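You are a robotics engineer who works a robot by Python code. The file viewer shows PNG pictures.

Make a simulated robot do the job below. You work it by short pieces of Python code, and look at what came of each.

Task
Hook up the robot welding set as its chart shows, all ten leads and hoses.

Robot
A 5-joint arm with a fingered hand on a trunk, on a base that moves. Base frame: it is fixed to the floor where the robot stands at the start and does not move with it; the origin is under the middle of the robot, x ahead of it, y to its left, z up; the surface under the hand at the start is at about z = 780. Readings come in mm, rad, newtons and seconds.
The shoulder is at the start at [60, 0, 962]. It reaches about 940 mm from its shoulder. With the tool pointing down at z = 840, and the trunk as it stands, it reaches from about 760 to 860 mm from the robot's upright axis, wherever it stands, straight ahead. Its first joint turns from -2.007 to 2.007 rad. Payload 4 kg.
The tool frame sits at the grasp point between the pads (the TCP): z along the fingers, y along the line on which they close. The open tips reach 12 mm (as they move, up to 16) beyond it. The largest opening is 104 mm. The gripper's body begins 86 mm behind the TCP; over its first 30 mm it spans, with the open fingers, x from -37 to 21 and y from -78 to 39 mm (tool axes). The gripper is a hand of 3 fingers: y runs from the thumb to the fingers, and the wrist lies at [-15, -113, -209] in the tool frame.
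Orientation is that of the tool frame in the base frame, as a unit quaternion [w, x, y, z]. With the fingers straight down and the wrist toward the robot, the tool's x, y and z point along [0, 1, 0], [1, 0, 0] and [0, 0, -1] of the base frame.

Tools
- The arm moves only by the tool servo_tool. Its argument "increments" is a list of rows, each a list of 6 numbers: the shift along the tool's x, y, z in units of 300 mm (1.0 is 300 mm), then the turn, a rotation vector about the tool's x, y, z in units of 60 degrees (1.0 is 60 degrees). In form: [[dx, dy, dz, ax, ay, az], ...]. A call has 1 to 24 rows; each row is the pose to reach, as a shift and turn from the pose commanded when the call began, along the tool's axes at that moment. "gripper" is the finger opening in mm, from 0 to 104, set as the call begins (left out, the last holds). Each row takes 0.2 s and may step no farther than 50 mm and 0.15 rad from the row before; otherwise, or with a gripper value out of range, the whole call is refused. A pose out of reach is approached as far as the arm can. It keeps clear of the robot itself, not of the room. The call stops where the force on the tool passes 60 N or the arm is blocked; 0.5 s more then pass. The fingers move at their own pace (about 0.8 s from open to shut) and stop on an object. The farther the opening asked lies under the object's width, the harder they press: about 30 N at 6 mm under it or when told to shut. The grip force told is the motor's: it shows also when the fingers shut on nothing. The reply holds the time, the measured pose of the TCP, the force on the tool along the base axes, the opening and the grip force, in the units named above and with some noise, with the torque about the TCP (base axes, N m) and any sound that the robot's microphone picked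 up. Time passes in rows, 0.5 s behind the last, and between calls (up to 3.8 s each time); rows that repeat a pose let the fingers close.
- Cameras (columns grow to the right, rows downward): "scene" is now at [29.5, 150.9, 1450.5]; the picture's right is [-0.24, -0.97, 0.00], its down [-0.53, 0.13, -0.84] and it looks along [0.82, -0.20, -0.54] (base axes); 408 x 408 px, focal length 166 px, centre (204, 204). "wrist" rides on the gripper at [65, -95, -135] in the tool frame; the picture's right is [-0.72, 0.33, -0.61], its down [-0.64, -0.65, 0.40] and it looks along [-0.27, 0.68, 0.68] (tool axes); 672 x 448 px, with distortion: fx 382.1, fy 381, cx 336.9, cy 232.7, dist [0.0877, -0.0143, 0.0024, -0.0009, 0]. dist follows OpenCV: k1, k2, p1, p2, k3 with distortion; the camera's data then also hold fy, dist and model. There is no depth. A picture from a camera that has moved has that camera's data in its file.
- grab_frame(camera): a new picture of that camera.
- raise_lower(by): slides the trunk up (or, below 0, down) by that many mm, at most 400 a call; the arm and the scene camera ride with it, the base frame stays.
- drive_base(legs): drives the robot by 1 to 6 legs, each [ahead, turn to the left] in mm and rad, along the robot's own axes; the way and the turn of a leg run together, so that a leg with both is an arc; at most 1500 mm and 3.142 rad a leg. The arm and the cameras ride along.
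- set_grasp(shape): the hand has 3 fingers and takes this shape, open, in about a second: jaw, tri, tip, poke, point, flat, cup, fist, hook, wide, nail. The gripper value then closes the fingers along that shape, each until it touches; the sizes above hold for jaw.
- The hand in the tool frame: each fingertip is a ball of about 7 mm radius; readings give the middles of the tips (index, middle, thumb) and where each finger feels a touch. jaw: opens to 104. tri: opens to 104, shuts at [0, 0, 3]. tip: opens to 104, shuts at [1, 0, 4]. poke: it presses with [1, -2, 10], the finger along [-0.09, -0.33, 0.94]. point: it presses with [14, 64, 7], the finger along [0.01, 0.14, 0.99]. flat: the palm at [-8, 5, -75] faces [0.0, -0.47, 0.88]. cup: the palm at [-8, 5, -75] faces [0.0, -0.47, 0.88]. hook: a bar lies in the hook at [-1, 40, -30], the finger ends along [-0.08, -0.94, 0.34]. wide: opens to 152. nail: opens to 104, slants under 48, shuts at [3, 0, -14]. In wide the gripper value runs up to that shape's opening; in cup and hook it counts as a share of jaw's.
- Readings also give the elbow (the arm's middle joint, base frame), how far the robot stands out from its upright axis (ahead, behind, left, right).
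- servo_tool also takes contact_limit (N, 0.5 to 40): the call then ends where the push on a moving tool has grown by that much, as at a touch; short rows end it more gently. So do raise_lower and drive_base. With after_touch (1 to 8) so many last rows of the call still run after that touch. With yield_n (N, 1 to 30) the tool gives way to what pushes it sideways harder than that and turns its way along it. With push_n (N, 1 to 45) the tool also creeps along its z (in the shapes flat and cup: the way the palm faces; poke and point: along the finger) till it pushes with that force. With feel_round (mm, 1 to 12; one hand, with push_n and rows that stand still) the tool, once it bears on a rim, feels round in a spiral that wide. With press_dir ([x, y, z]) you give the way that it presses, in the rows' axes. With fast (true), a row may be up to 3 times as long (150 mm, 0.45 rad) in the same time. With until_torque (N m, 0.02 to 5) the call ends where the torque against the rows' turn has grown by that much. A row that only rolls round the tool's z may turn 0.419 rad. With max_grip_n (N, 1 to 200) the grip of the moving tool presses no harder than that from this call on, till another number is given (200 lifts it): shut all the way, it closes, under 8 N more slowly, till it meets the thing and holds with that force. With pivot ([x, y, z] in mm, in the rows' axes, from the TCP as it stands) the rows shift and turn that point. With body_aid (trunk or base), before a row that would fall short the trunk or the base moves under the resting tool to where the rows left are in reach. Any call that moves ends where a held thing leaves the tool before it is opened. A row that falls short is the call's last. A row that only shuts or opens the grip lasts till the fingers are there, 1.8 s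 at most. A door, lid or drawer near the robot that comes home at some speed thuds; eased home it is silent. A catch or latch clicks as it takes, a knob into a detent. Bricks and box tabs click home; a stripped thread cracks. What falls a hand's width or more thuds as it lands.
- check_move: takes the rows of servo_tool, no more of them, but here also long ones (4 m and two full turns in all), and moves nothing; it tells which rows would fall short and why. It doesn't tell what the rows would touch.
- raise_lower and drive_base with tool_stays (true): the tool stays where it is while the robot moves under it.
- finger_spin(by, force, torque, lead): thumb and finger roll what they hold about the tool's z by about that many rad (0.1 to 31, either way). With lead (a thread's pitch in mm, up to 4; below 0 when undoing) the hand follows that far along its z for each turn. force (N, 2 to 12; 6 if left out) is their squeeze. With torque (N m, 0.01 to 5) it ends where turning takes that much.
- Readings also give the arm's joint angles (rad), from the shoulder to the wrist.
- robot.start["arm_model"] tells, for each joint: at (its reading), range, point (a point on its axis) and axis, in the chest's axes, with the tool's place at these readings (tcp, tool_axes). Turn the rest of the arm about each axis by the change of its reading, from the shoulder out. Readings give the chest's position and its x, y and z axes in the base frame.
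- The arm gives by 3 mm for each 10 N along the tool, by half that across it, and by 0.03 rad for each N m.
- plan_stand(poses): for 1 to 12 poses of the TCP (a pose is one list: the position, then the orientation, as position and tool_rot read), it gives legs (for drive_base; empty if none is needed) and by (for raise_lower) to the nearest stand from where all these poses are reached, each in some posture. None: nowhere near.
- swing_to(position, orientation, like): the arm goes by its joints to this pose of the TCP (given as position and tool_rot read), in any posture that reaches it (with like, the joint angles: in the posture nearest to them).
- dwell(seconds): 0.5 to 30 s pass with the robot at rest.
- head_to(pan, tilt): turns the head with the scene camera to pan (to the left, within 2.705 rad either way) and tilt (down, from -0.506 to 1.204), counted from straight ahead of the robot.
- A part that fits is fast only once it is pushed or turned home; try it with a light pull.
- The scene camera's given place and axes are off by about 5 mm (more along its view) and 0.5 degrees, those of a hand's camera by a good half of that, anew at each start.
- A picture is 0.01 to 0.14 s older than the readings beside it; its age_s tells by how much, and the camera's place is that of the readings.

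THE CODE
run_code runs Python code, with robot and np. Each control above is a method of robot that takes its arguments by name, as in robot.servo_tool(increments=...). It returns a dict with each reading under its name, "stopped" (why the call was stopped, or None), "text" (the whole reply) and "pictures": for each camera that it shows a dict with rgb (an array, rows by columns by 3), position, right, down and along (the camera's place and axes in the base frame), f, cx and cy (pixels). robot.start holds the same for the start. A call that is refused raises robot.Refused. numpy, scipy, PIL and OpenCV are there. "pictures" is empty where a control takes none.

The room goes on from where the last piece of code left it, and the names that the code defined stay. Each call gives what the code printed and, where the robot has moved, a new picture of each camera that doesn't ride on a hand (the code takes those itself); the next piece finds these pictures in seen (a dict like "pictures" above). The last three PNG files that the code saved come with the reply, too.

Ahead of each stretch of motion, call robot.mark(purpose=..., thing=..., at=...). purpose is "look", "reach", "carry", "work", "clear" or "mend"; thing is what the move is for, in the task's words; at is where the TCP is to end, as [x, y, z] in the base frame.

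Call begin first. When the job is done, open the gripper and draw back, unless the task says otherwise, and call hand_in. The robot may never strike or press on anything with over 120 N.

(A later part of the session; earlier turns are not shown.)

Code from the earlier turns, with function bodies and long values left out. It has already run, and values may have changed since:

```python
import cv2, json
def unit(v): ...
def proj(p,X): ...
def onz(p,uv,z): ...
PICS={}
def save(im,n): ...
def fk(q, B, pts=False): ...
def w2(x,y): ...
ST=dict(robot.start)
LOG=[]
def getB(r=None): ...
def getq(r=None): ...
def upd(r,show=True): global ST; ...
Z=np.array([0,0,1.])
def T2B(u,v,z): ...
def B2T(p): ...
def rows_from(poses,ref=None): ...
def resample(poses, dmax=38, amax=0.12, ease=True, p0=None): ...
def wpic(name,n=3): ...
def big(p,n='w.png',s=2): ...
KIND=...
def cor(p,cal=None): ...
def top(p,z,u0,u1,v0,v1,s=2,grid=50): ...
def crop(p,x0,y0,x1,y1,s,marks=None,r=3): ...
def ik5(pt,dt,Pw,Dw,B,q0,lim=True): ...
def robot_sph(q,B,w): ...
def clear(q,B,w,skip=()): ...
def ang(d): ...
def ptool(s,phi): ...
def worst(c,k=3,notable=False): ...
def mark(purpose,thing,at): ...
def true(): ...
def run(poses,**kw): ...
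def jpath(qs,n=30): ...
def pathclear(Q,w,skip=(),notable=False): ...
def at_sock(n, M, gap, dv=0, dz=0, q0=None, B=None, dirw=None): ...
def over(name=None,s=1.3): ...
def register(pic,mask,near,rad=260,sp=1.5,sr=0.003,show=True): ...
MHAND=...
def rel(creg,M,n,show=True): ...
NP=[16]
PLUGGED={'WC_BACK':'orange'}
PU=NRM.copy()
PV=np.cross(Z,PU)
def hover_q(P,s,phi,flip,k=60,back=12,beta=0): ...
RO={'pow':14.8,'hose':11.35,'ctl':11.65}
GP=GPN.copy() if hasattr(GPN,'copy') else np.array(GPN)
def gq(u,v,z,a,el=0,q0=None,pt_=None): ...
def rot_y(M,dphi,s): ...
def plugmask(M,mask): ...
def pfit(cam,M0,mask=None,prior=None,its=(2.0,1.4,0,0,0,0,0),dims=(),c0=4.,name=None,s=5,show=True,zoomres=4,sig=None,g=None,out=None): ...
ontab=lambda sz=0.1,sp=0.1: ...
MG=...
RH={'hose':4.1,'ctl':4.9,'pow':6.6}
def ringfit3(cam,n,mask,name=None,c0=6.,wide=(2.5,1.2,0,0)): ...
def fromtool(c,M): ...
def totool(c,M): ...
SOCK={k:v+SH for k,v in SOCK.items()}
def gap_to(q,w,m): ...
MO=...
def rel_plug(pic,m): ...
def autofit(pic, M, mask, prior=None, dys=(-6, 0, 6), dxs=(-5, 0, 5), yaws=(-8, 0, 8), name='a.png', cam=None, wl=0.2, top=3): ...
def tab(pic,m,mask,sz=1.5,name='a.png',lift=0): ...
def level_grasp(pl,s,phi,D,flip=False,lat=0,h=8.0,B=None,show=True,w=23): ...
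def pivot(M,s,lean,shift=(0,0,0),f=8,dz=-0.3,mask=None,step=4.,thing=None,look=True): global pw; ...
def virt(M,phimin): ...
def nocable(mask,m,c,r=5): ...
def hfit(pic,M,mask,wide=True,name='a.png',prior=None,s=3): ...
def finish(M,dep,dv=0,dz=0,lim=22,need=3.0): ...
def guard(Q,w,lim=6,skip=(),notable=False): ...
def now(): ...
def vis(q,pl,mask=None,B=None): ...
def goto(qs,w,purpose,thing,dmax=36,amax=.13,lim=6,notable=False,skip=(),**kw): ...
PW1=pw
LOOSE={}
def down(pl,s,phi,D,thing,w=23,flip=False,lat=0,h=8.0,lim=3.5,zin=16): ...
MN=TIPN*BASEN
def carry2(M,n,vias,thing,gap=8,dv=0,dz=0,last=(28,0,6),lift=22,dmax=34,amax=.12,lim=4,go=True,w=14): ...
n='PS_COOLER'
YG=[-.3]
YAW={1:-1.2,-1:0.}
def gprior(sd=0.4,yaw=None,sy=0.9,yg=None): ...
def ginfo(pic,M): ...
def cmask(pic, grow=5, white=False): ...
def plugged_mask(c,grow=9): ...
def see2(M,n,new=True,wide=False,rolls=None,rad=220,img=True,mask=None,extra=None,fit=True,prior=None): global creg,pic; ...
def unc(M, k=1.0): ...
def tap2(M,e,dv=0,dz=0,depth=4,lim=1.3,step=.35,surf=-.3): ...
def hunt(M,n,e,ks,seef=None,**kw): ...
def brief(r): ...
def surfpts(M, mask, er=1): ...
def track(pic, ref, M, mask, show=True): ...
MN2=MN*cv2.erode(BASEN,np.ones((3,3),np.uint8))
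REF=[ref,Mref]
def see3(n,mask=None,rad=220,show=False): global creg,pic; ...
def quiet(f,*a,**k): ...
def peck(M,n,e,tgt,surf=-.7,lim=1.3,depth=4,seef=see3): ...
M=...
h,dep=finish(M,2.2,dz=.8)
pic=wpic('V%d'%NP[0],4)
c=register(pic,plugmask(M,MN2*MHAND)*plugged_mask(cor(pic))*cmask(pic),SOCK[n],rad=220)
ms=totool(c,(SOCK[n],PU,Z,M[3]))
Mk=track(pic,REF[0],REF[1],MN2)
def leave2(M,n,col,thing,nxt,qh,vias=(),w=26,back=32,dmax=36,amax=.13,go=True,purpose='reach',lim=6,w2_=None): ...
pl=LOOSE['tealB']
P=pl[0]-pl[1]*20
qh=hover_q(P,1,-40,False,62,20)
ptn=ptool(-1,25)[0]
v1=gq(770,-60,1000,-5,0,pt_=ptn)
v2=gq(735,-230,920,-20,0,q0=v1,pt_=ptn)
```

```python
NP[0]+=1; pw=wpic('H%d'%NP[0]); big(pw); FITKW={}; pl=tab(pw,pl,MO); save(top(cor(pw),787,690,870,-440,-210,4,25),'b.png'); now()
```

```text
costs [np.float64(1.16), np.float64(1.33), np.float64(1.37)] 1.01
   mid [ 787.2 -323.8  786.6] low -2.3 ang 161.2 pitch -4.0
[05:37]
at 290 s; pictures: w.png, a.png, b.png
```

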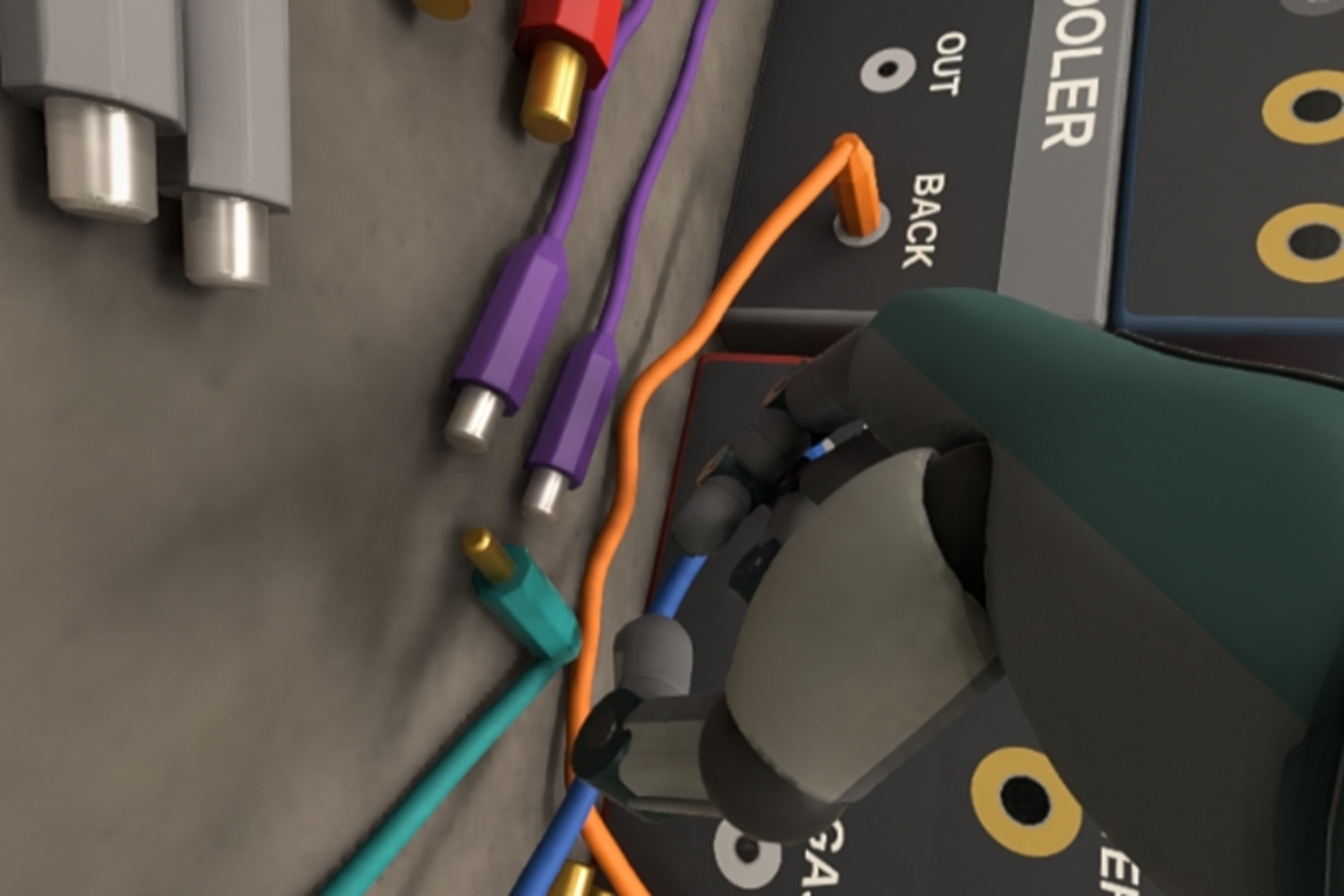

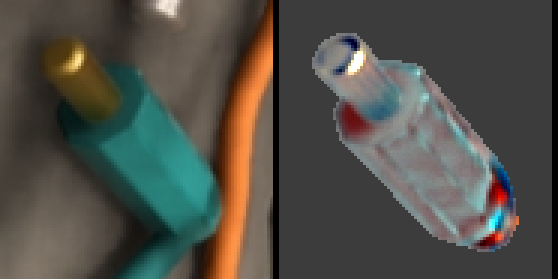

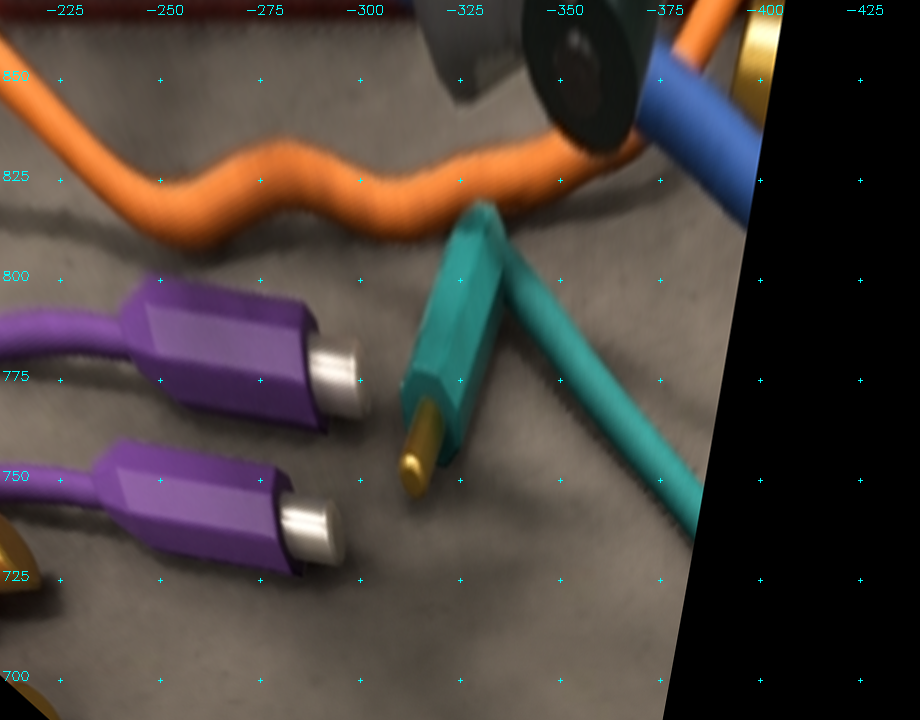

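```python
c=cor(pw); pl,cost=pfit(c,pl,nocable(MO,pl,c,7),prior=ontab(.5,1),its=(1,0,0,0,0),show=False); print(B2T(pl[0]-pl[1]*20).round(1),ang(pl[1]),cost)
def dimfit(cam,m,mask,dims=('W','L','Lt','Wr','Dp','Lp'),name=None):
    for k in range(3): m,cost=pfit(cam,m,nocable(mask,m,cam,4.5),prior=ontab(.3,.7),its=(1,0,0,0) if k==0 else (0,)*4,dims=dims,show=False,name=name,s=3)
    print(B2T(m[0]-m[1]*20).round(1),round(ang(m[1]),1),round(cost,2),{k:round(float(v),2) for k,v in m[3].items()}); return m
for k in ('purp1','purp2'):
    m=tab(pw,LOOSE[k],MO,name=None); LOOSE[k]=dimfit(c,m,MO,name='a.png'); dimfit(cor(PW1),LOOSE[k],MO)
def segd(q,w,pts,r):
    S=robot_sph(q,getB(),w); P=np.array([T2B(*p) for p in pts]); X=np.vstack([np.linspace(a,b,20) for a,b in zip(P[:-1],P[1:])]); d=np.linalg.norm(S[:,None,:3]-X[None],axis=2)-S[:,3:4]-r; return round(float(d.min()),1),int(d.min(1).argmin())
for D in (18,22,26,29):
    for ph in (-30,-36,-42):
        q=level_grasp(pl,1,ph,D,show=False); print(D,ph,'own',gap_to(q,23,pl),'purple',gap_to(q,23,LOOSE['purp2']),'hose',segd(q,23,[(808,-333,787),(740,-385,784)],3.6))
```

```text
[ 785.1 -323.8  786.7] 161.77112569317947 0.7283768251366237
   costs [np.float64(0.42), np.float64(0.52), np.float64(0.84)] 0.42
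   mid [ 741.3 -263.2  787.5] low -0.4 ang -100.3 pitch -0.1
[ 740.9 -263.5  787.7] -101.1 0.42 {'W': 15.48, 'L': 36.65, 'Lt': 10.04, 'Wr': 7.83, 'Dp': 8.85, 'Lp': 11.38, 'ch': 0.5}
[ 740.8 -262.   787.9] -99.4 0.41 {'W': 15.74, 'L': 36.04, 'Lt': 9.92, 'Wr': 7.65, 'Dp': 9.22, 'Lp': 11.71, 'ch': 0.5}
   costs [np.float64(0.72), np.float64(1.52), np.float64(1.67)] 0.52
   mid [ 778.7 -269.8  787.6] low -0.5 ang -99.0 pitch -0.7
[ 778.6 -269.9  787.7] -99.2 0.46 {'W': 15.45, 'L': 36.34, 'Lt': 9.91, 'Wr': 7.41, 'Dp': 8.83, 'Lp': 11.34, 'ch': 0.5}
[ 777.9 -268.6  788. ] -98.6 0.61 {'W': 15.94, 'L': 35.96, 'Lt': 9.69, 'Wr': 8.06, 'Dp': 9.62, 'Lp': 11.62, 'ch': 0.5}
18 -30 own (1.4, 24) purple (7.1, 4) hose (7.4, 25)
18 -36 own (1.9, 24) purple (2.8, 5) hose (5.8, 26)
18 -42 own (2.2, 24) purple (-1.2, 5) hose (4.2, 26)
22 -30 own (1.4, 24) purple (10.7, 5) hose (4.3, 25)
22 -36 own (1.9, 24) purple (6.0, 5) hose (2.7, 25)
22 -42 own (2.1, 24) purple (1.7, 6) hose (1.4, 25)
26 -30 own (1.3, 24) purple (14.2, 5) hose (1.2, 24)
26 -36 own (1.9, 24) purple (8.9, 8) hose (-0.2, 25)
26 -42 own (2.1, 24) purple (4.1, 8) hose (-1.5, 25)
29 -30 own (1.3, 24) purple (16.3, 8) hose (-0.9, 24)
29 -36 own (1.8, 24) purple (10.6, 8) hose (-2.4, 25)
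29 -42 own (2.1, 24) purple (5.5, 8) hose (-3.6, 25)
at 290 s; pictures: a.png
```

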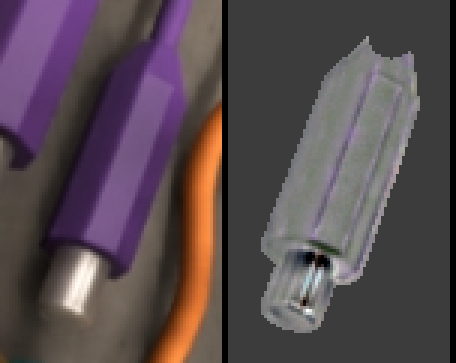

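```python
qg=down(pl,1,-41,23,'teal hose plug',w=23)
NP[0]+=1; pw=wpic('H%d'%NP[0]); save(crop(pw,200,200,450,448,4),'w.png'); pl2=tab(pw,pl,MO); Mt=rel_plug(pw,pl2)
```

```text
phi -41 e 0.0 off -13.5 q [-0.34  1.42  1.85 -1.06 -0.97] own (2.1, 24) [('WF_COLD', 52.3, 21), ('WF', 70.3, 19)]
path [('table', 12.9, (0, 60)), ('WF_COLD', 46.7, (6, 52)), ('WF', 69.9, (19, 60))]
own (2.0, 24)
t 294.0 stop stopped in row 13: the force on the tool changed by as much  T [ 799.5 -330.1  779.4] F [-0.1 -0.8  1. ] w 24.1 ff 0.0 q [-0.34  1.42  1.85 -1.05 -0.96]
left [-1.8 -1.4 -1.3]
   costs [np.float64(1.01), np.float64(1.18), np.float64(1.18)] 0.91
   mid [ 787.6 -321.9  786.6] low -0.9 ang 161.8 pitch -0.1
   A [  4.6  -0.3 -12.5] D 21.7 phi -39.5 yaw -13.7 tip [ 32.   -9.  -36.2]
at 294 s; pictures: scene, w.png, a.png
```

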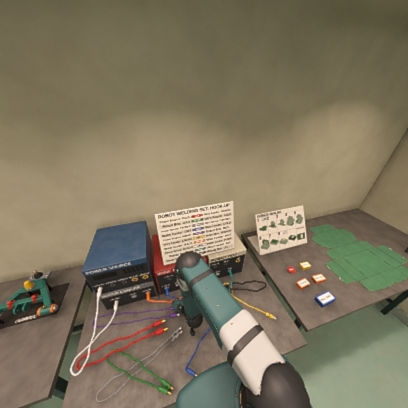

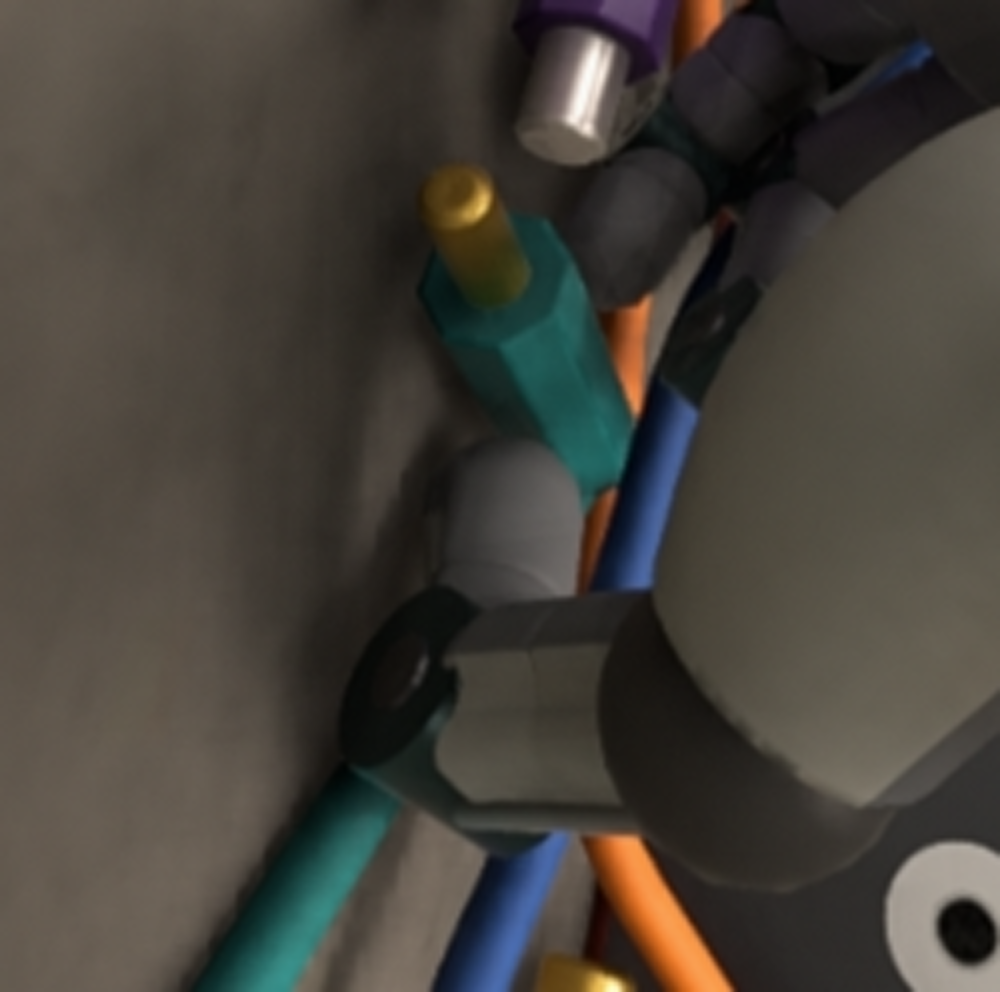

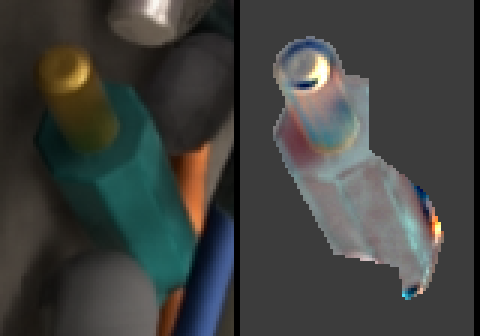

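```python
def shut2(dz=-.8,n=5,f=200):
    R=fk(getq(),getB())[1]; x=list(R.T@(Z*dz)/300)+[0,0,0]; r=upd(robot.servo_tool(increments=[[float(a) for a in x]]*n,gripper=2,max_grip_n=f),False); brief(r); return r
shut2(-1.0); NP[0]+=1; pw=wpic('G%d'%NP[0],4); save(crop(pw,250,200,420,400,5),'w.png')
M=autofit(pw,Mt,MN,prior=gprior(sd=1,sy=4),dys=(-3,3),dxs=(-2,2),yaws=(-8,8),top=2); ginfo(pw,M)
```

```text
t 295.4 stop None T [ 800.  -328.7  780. ] F [-1.1  0.5  4.4] w 9.8 ff 30.3 q [-0.34  1.42  1.85 -1.06 -0.96]
    touch: [[0.5, 7.0, -7.9], -, [0.6, -8.3, -10.3]]
   costs [np.float64(0.94), np.float64(0.99)] 0.8
   A [  4.4   0.8 -12.6] D 23.1 phi -40.8 yaw -0.8 tip [ 33.6   0.4 -37.9]
at 295 s; pictures: scene, w.png, a.png
```

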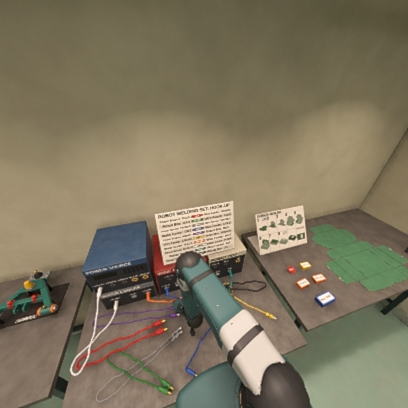

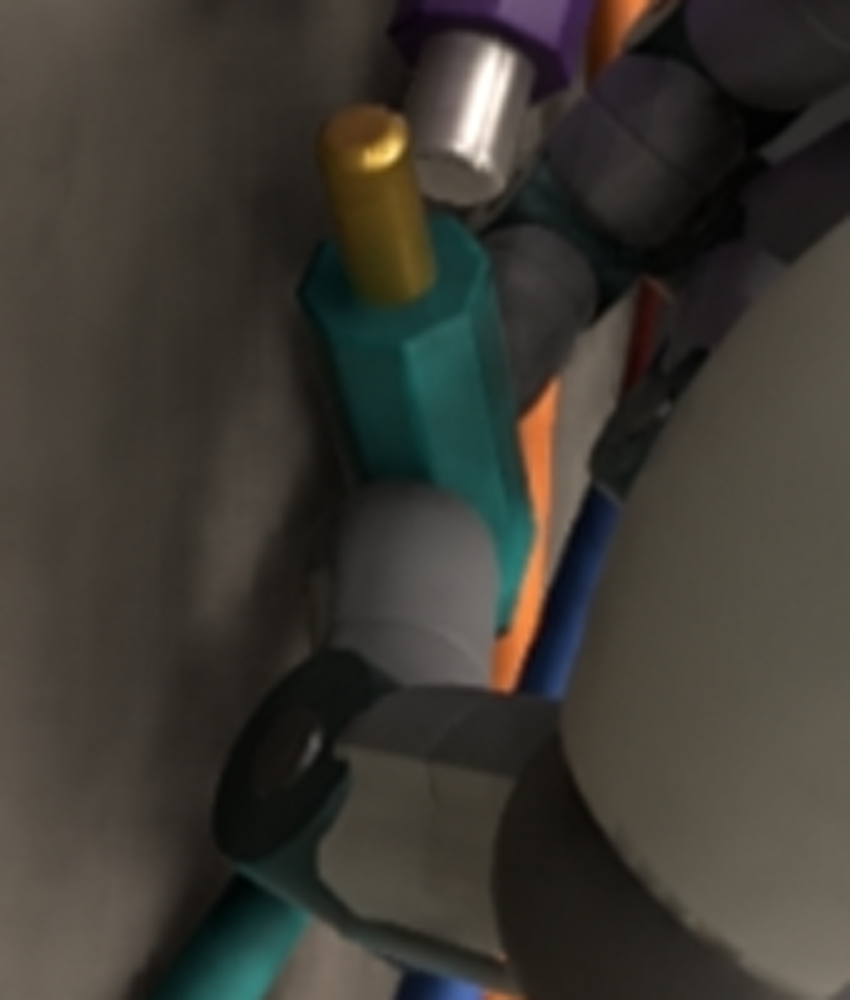

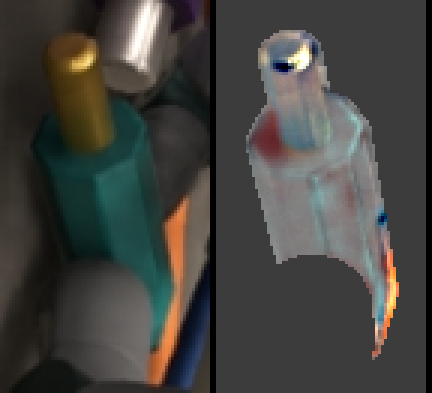

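```python
def slide_to(u,v,s,phi,thing,lift=5,dz=0,purpose='carry',dmax=16):
    B=getB(); q=getq(); p0,R0=fk(q,B); G=p0+R0@GP; T=T2B(u,v,G[2]+dz); out=[]; n=int(max(4,np.linalg.norm(T-G)/dmax+3))
    for t in np.linspace(0,1,n+1)[1:]:
        x=(1-np.cos(np.pi*np.clip(t*1.2-.1,0,1)))/2; q,e=ik5(GP,ptool(s,phi)[1],G+(T-G)*x+Z*lift*min(1,2.5*np.sin(np.pi*t)),Z,B,q); out.append(fk(q,B))
    mark(purpose,thing,out[-1][0]); r=upd(robot.servo_tool(increments=rows_from(out,(p0,R0))),False); brief(r); return r
slide_to(735,-358,1,-40.5,'teal hose plug',lift=5,dz=0)
M=pivot(M,1,-2,shift=T2B(-4,-3,0),dz=-.2,mask=MN*MG,thing='teal hose plug, swivel it in the pinch',look=False)
NP[0]+=1; pw=wpic('G%d'%NP[0],4); big(pw); M=autofit(pw,M,MN,prior=gprior(sd=1,sy=3),dys=(-3,3),dxs=(-2,2),yaws=(-8,8),top=2); ginfo(pw,M); print(B2T(fromtool(cor(pw),M)[0]))
```

```text
t 297.1 stop None T [ 746.5 -363.2  780.3] F [1.2 1.3 6.3] w 8.0 ff 21.3 q [-0.3   1.44  2.   -1.22 -0.96]
    touch: [[2.5, 6.1, -7.5], -, [0.7, -7.5, -10.9]]
t 299.7 stop None T [ 734.1 -362.9  774.2] F [ 0.7 -0.2  3.1] w 8.8 ff 8.0 q [-0.23  1.32  1.99 -0.82 -0.06]
    touch: [[2.5, 6.5, -14.2], -, [3.1, -7.7, -14.6]]
t 300.5 stop None T [ 734.1 -363.2  774.1] F [-0.1 -0.9  2.9] w 7.4 ff 29.7 q [-0.23  1.32  1.99 -0.82 -0.06]
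    touch: [[4.2, 7.9, -13.3], -, [3.1, -6.8, -16.0]]
   costs [np.float64(0.55), np.float64(0.55)] 0.55
   A [  2.6  -0.5 -15.6] D 25.3 phi -6.4 yaw -0.2 tip [ 43.2  -2.4 -20.1]
[ 726.048 -334.818  792.024]
at 300 s; pictures: scene, w.png, a.png
```

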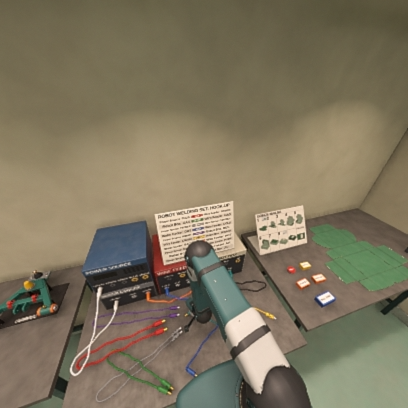

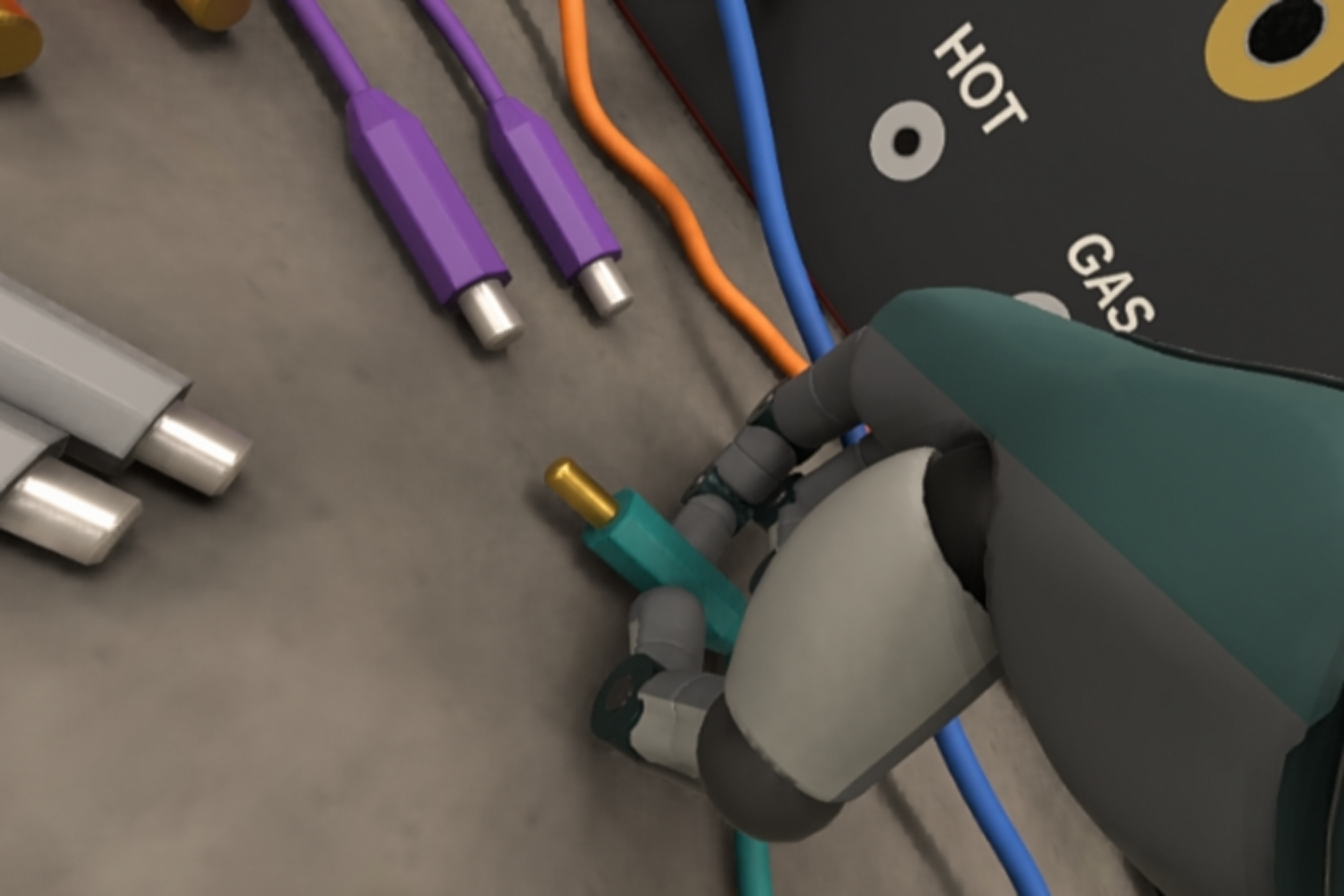

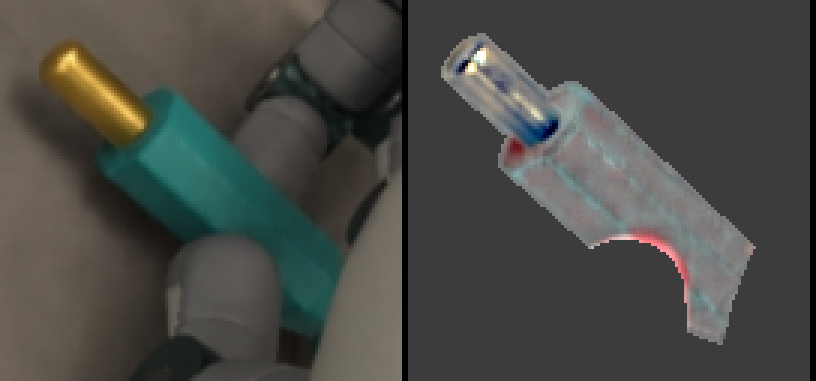

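```python
M=pivot(M,1,37,shift=T2B(0,0,0),dz=0.3,mask=MG,thing='teal hose plug, swivel it in the pinch',look=False)
NP[0]+=1; pw=wpic('G%d'%NP[0],6); big(pw); M=autofit(pw,M,MG,prior=gprior(sd=1,sy=2),dys=(-3,3),dxs=(-2,2),yaws=(-8,8),top=2); ginfo(pw,M); print(B2T(fromtool(cor(pw),M)[0])); S=over()
```

```text
t 303.0 stop None T [ 735.3 -356.1  775. ] F [1.2 0.4 1.9] w 4.7 ff 8.4 q [-0.19  1.49  2.   -1.21  0.9 ]
    touch: [[3.9, 6.2, -13.4], -, [4.3, -7.4, -14.2]]
t 303.8 stop None T [ 735.5 -356.6  775. ] F [0.4 0.4 2.2] w 3.1 ff 13.6 q [-0.19  1.49  2.   -1.21  0.89]
    touch: [[4.6, 6.6, -13.6], -, [3.8, -8.6, -14.3]]
   costs [np.float64(0.51), np.float64(0.52)] 0.5
   A [  3.4  -0.9 -16.2] D 26.1 phi 19.4 yaw -3.7 tip [42.2 -6.4 -2.4]
[ 742.294 -337.616  797.588]
at 304 s; pictures: scene, w.png, a.png, o2.png
```

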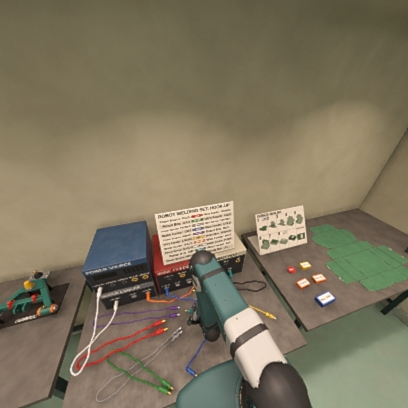

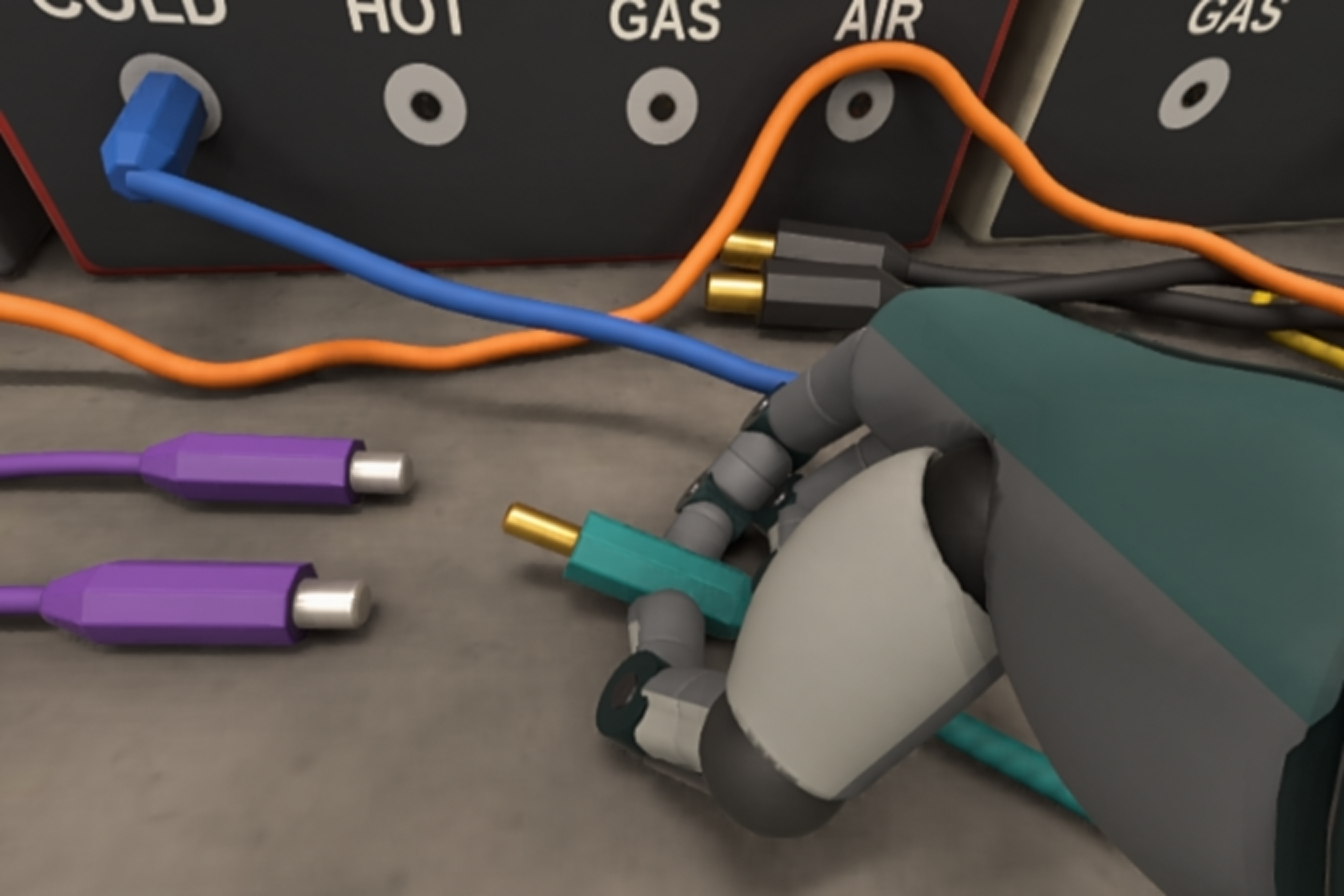

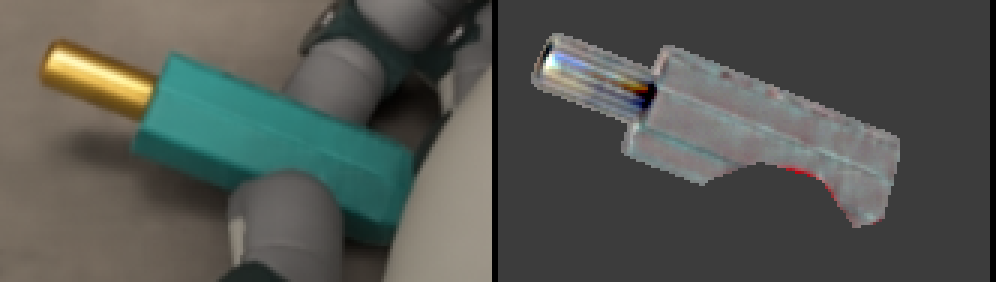

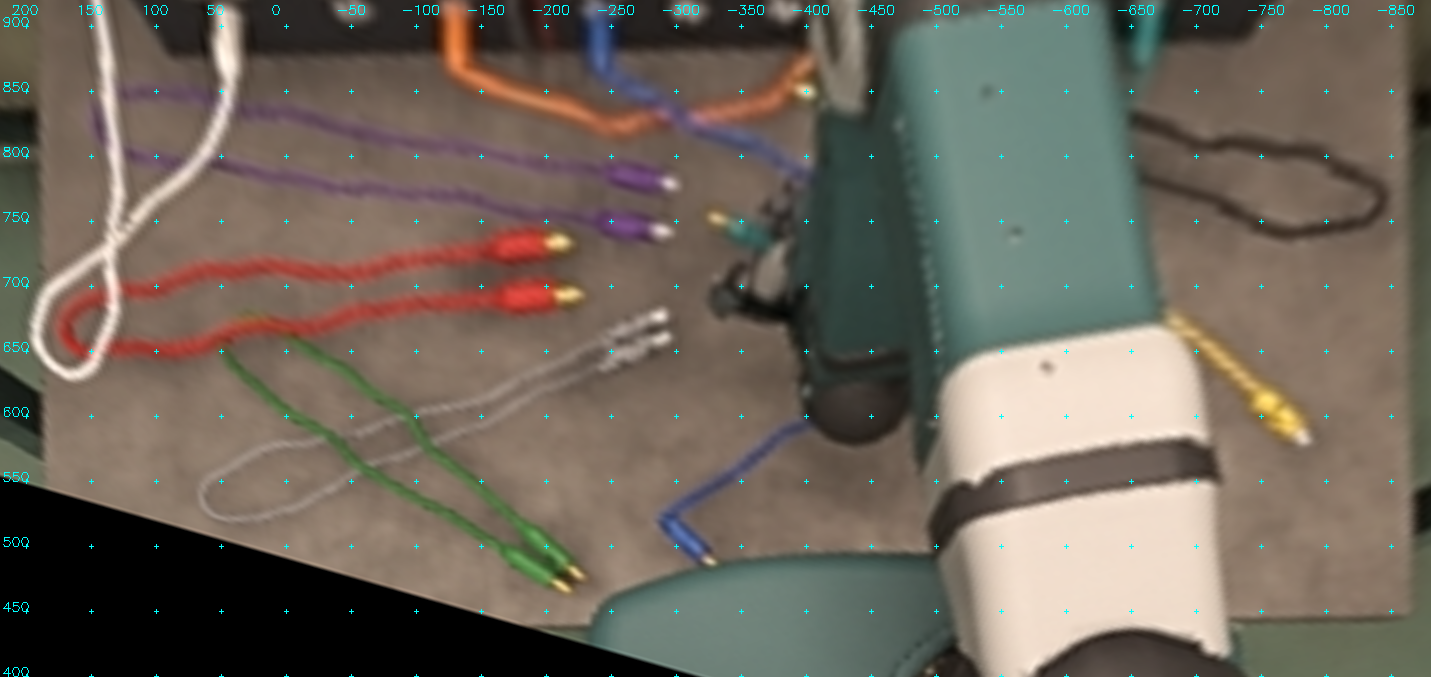

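```python
M=hfit(pw,M,MG,wide=False,name=None,prior=gprior(sd=.4,sy=.9))
Sx=PICS['S_ctx']; c=cor(pw)
# orange arch as seen from above (scene camera, laid on z=788) and from the hand camera
topo=[(845,-372),(865,-395),(890,-415),(910,-435),(918,-455),(908,-480),(885,-502),(860,-530),(838,-562),(800,-590)]
polyS=np.array([T2B(u,v,788) for u,v in topo]); polyS=np.vstack([np.linspace(a,b,10) for a,b in zip(polyS[:-1],polyS[1:])])
def tri(c,xy,cam0,poly):
    X=onz(c,[w2(*xy)],700)[0]; a=c['position']; d=unit(X-a); best=None
    for P in poly:
        b=cam0['position']; e=unit(P-b); t=np.linalg.lstsq(np.c_[d,-e],b-a,rcond=None)[0]; g=np.linalg.norm(a+d*t[0]-b-e*t[1])
        if best is None or g<best[0]: best=(g,a+d*t[0])
    return B2T(best[1]).round(0),round(best[0],1)
print(B2T(c['position']))
for xy in ((650,305),(720,230),(770,135),(820,75),(885,55),(945,75),(1000,135),(1060,200),(1190,238),(1300,285)): print(xy,tri(c,xy,Sx,polyS))
n='WF_AIR'
for ph in (20,23,26,29):
    Mv=virt(M,ph); q,e=at_sock(n,Mv,-15.5); print(ph,worst(clear(q,getB(),12),3))
```

```text
cost 0.52   A [  3.5  -1.1 -16.4] D 25.8 phi 21.3 yaw -2.3 tip [41.7 -5.6 -1.4]
[ 635.307 -331.165  928.423]
(650, 305) (array([ 844., -371.,  789.]), np.float64(0.6))
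(720, 230) (array([ 856., -395.,  809.]), np.float64(0.1))
(770, 135) (array([ 857., -408.,  837.]), np.float64(0.3))
(820, 75) (array([ 870., -425.,  849.]), np.float64(0.3))
(885, 55) (array([ 877., -447.,  852.]), np.float64(0.9))
(945, 75) (array([ 872., -466.,  848.]), np.float64(0.7))
(1000, 135) (array([ 865., -487.,  832.]), np.float64(1.5))
(1060, 200) (array([ 856., -512.,  814.]), np.float64(0.3))
(1190, 238) (array([ 833., -546.,  810.]), np.float64(0.1))
(1300, 285) (array([ 811., -570.,  805.]), np.float64(1.6))
20 [('WF', -7.9, 54), ('chart', 15.3, 54), ('RB', 28.1, 10)]
23 [('WF', -7.3, 54), ('chart', 19.3, 54), ('RB', 29.6, 9)]
26 [('WF', -3.0, 54), ('chart', 26.2, 54), ('RB', 31.0, 54)]
29 [('WF', 3.1, 54), ('table', 29.6, 19), ('RB', 32.1, 54)]
at 304 s; pictures: none, as the robot has not moved
```

```python
print(LOG[-1]['fingertips'])
M=pivot(M,1,43,dz=-0.8,mask=MG,thing='teal hose plug, swivel it in the pinch',look=False)
NP[0]+=1; pw=wpic('G%d'%NP[0],6); M=autofit(pw,rot_y(M,-12,1),MG,prior=gprior(),dys=(-3,3),dxs=(-2,2),yaws=(-8,8),top=2); ginfo(pw,M); print(B2T(fromtool(cor(pw),M)[0]))
Mv=virt(M,29.5); carry2(Mv,n,[(775,-385,850,35)],'',gap=8,last=(28,0,10),go=False)
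```

```text
[[3.5, 7.2, -13.6], [-8.5, -2.0, -59.0], [2.2, -11.4, -15.2]]
t 304.9 stop None T [ 735.4 -355.3  775.6] F [ 0.3 -1.3  5.9] w 4.0 ff 8.4 q [-0.19  1.55  1.97 -1.33  1.  ]
    touch: [[4.2, 6.2, -14.3], -, [3.1, -9.8, -10.6]]
t 305.6 stop None T [ 735.4 -355.1  775.5] F [ 0.7 -0.2  5.4] w 2.9 ff 30.2 q [-0.19  1.55  1.97 -1.33  1.  ]
    touch: [[3.3, 5.3, -14.4], -, [3.5, -9.6, -11.7]]
   costs [np.float64(0.49), np.float64(0.49)] 0.49
   A [  4.  -1. -17.] D 26.0 phi 26.3 yaw -1.2 tip [41.  -4.9  1.4]
[ 742.727 -340.119  798.957]
rows 16 q range [-0.19  1.13  1.8  -1.33  1.  ] [-0.03  1.55  2.11 -0.2   1.97] home [('WF', 7.2, 54), ('table', 30.9, 2)] tip max u 873.2 min z 836.2
path [('WF', 30.0, (54, 90)), ('table', 30.9, (2, 90)), ('RB', 47.2, (54, 90))]
[[747.0, -327.0, 820.0], [768.0, -328.0, 845.0], [782.0, -336.0, 855.0], [788.0, -345.0, 858.0], [790.0, -354.0, 858.0], [788.0, -364.0, 857.0], [783.0, -374.0, 855.0], [776.0, -383.0, 851.0], [774.0, -393.0, 846.0], [779.0, -403.0, 844.0], [789.0, -414.0, 844.0], [801.0, -424.0, 844.0], [817.0, -435.0, 845.0], [840.0, -445.0, 846.0], [863.0, -446.0, 841.0], [873.0, -446.0, 836.0]]
at 306 s; pictures: scene, a.png
```

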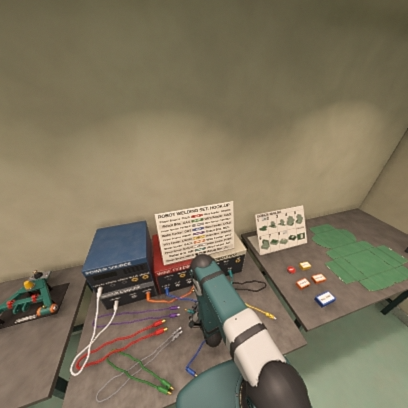

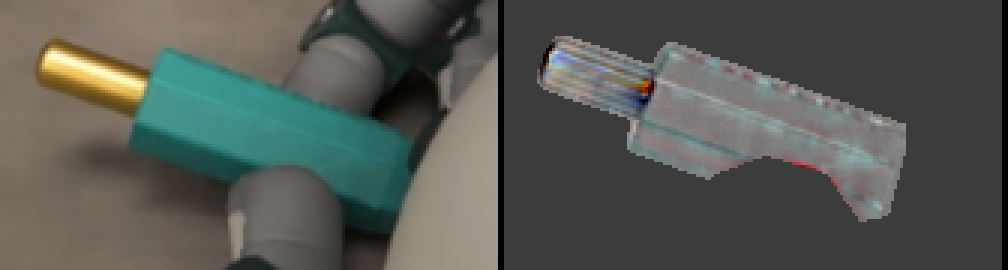

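```python
carry2(Mv,n,[(790,-385,858,35)],'teal hose plug to wire feeder AIR',gap=8,last=(28,0,4))
```

```text
rows 16 q range [-0.19  1.1   1.8  -1.33  1.  ] [-0.03  1.55  2.08 -0.2   1.97] home [('WF', 7.2, 54), ('table', 30.9, 2)] tip max u 873.2 min z 836.2
path [('WF', 30.0, (54, 90)), ('table', 30.9, (2, 90)), ('RB', 47.2, (54, 90))]
t 309.3 stop None T [ 837.9 -436.9  819. ] F [ 0.3  0.1 -0.3] w 2.3 ff 14.1 q [-0.03  1.2   1.8  -0.2   1.96]
    touch: [[5.9, 5.8, -13.0], -, [3.4, -8.1, -14.5]]
at 309 s; pictures: scene
```

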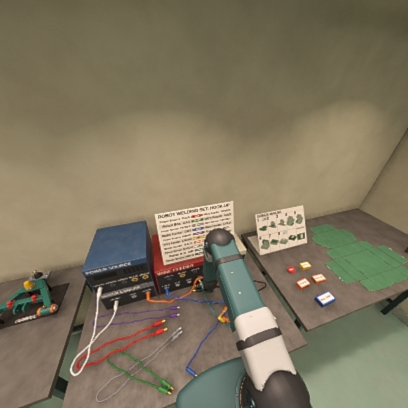

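```python
NP[0]+=1; pic=wpic('V%d'%NP[0],6); big(pic); print(ST['finger_force']); OFFS=T2B(1,-.5,-.55)
M=autofit(pic,M,MG,prior=gprior(),dys=(-4,4),dxs=(-2,2),yaws=(-8,8),top=2); ginfo(pic,M); now()
```

```text
14.1
   costs [np.float64(0.77), np.float64(0.77)] 0.76
   A [  3.9  -1.5 -16.5] D 25.8 phi 32.4 yaw -4.3 tip [38.2 -7.8  5.6]
[05:42]
at 309 s; pictures: w.png, a.png
```

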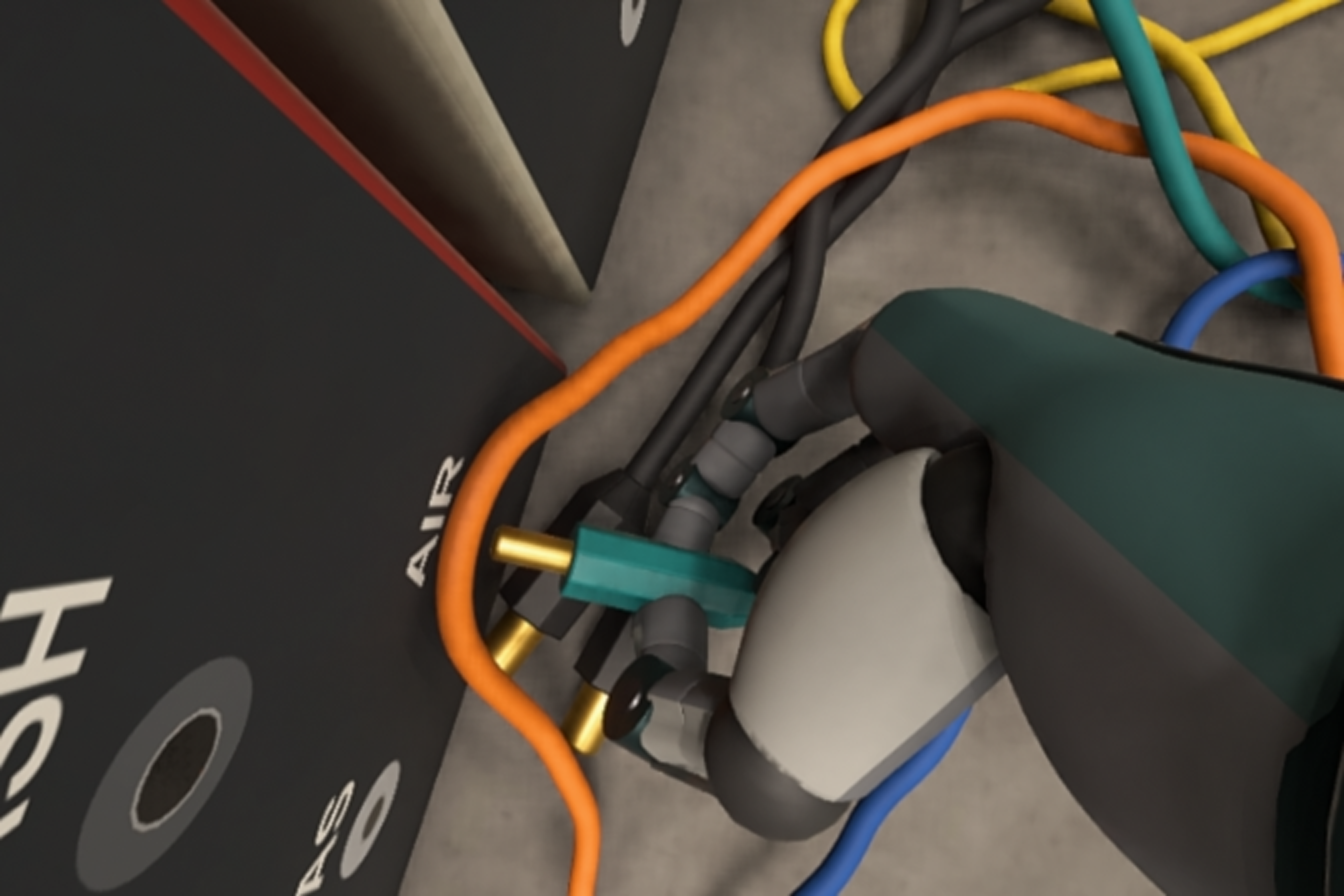

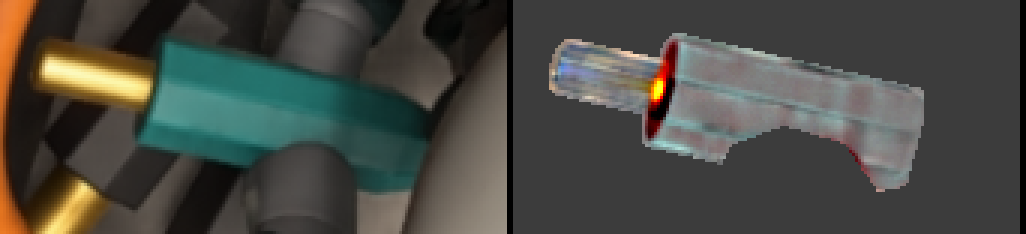

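```python
for sy in (.9,3,10):
    m=hfit(pic,M,MG,wide=False,prior=gprior(sd=.6,sy=sy),s=4)
M=m
def rings(c,names,mask,show=True,sp=2.):
    # camera shift from several socket rings
    H=np.eye(3)/sp**2; g=np.zeros(3)
    for nn in names:
        o=ringfit3(c,nn,mask)
        if o is None: continue
        vz=unit(SOCK[nn]-c['position']); rg=np.linalg.norm(SOCK[nn]-c['position']); Pn=(np.eye(3)-np.outer(vz,vz))/(.15+rg*.001)**2; H+=Pn; g+=Pn@o[1]
        if show: print('   ring',nn,B2T(o[1]).round(1),round(o[2],2),round(o[3],1))
    sh=np.linalg.solve(H,g); 
    if show: print('   shift',B2T(sh).round(2),'sd',np.sqrt(np.diag(np.linalg.inv(H))).round(2))
    return dict(c,position=c['position']+sh)
mh=plugmask(M,MG*MHAND)*cmask(pic); c0=cor(pic)
c1=rings(c0,['WF_CRASH','WF_GAS','RB_GAS'],mh); rel(c1,M,n)
c2=register(pic,mh,SOCK[n],rad=170); rel(c2,M,n); c3=rings(c2,['WF_CRASH','WF_GAS'],mh,sp=.7); rel(c3,M,n)
im=pic['rgb'].copy(); a=np.linspace(0,6.28,24); im=cv2.resize(im,None,fx=2,fy=2)
for nn in (n,'WF_GAS','WF_CRASH'):
    for r_ in (RO[KIND[nn]],RH[KIND[nn]]): cv2.polylines(im,[(proj(c3,SOCK[nn]+r_*(np.cos(a)[:,None]*PV+np.sin(a)[:,None]*Z))*2+.5).round().astype(np.int32)],True,(0,255,0),1)
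save(im[400:,:800],'b.png')
```

```text
cost 0.76   A [  4.2  -1.9 -17. ] D 25.6 phi 32.6 yaw -4.2 tip [38.3 -8.   5.1]
   cost 0.58   A [  3.5  -1.5 -17.4] D 26.9 phi 17.3 yaw -14.3 tip [ 41.7 -14.9  -4.8]
   cost 0.56   A [  3.3  -1.  -16.7] D 27.2 phi 15.6 yaw -15.5 tip [ 41.9 -15.2  -5.2]
   ring WF_CRASH [-0.6  0.6 -0. ] 0.14 0.7
   ring WF_GAS [-0.6  0.5  0.1] -0.03 4.7
   ring RB_GAS [-0.8  0.7 -0.6] -0.38 5.1
   shift [-0.55  0.73 -0.33] sd [0.21 0.23 0.39]
   tip(depth,left,up) [-8.4  2.3  9.4] dir [ 2.3 18.4]
reg [-0.6  1.2 -0.6] [-0.11 -0.08 -0.17] sd [0.  0.  0.1] 5244 2.2
   tip(depth,left,up) [-8.5  2.8  9.2] dir [ 2.1 18.5]
   ring WF_CRASH [ 0.4 -0.5 -0. ] 0.03 0.7
   ring WF_GAS [ 0.1 -0.2 -0.1] -0.11 4.8
   shift [ 0.22 -0.4   0.06] sd [0.25 0.38 0.56]
   tip(depth,left,up) [-8.3  2.4  9.2] dir [ 2.1 18.5]
at 309 s; pictures: a.png, b.png
```

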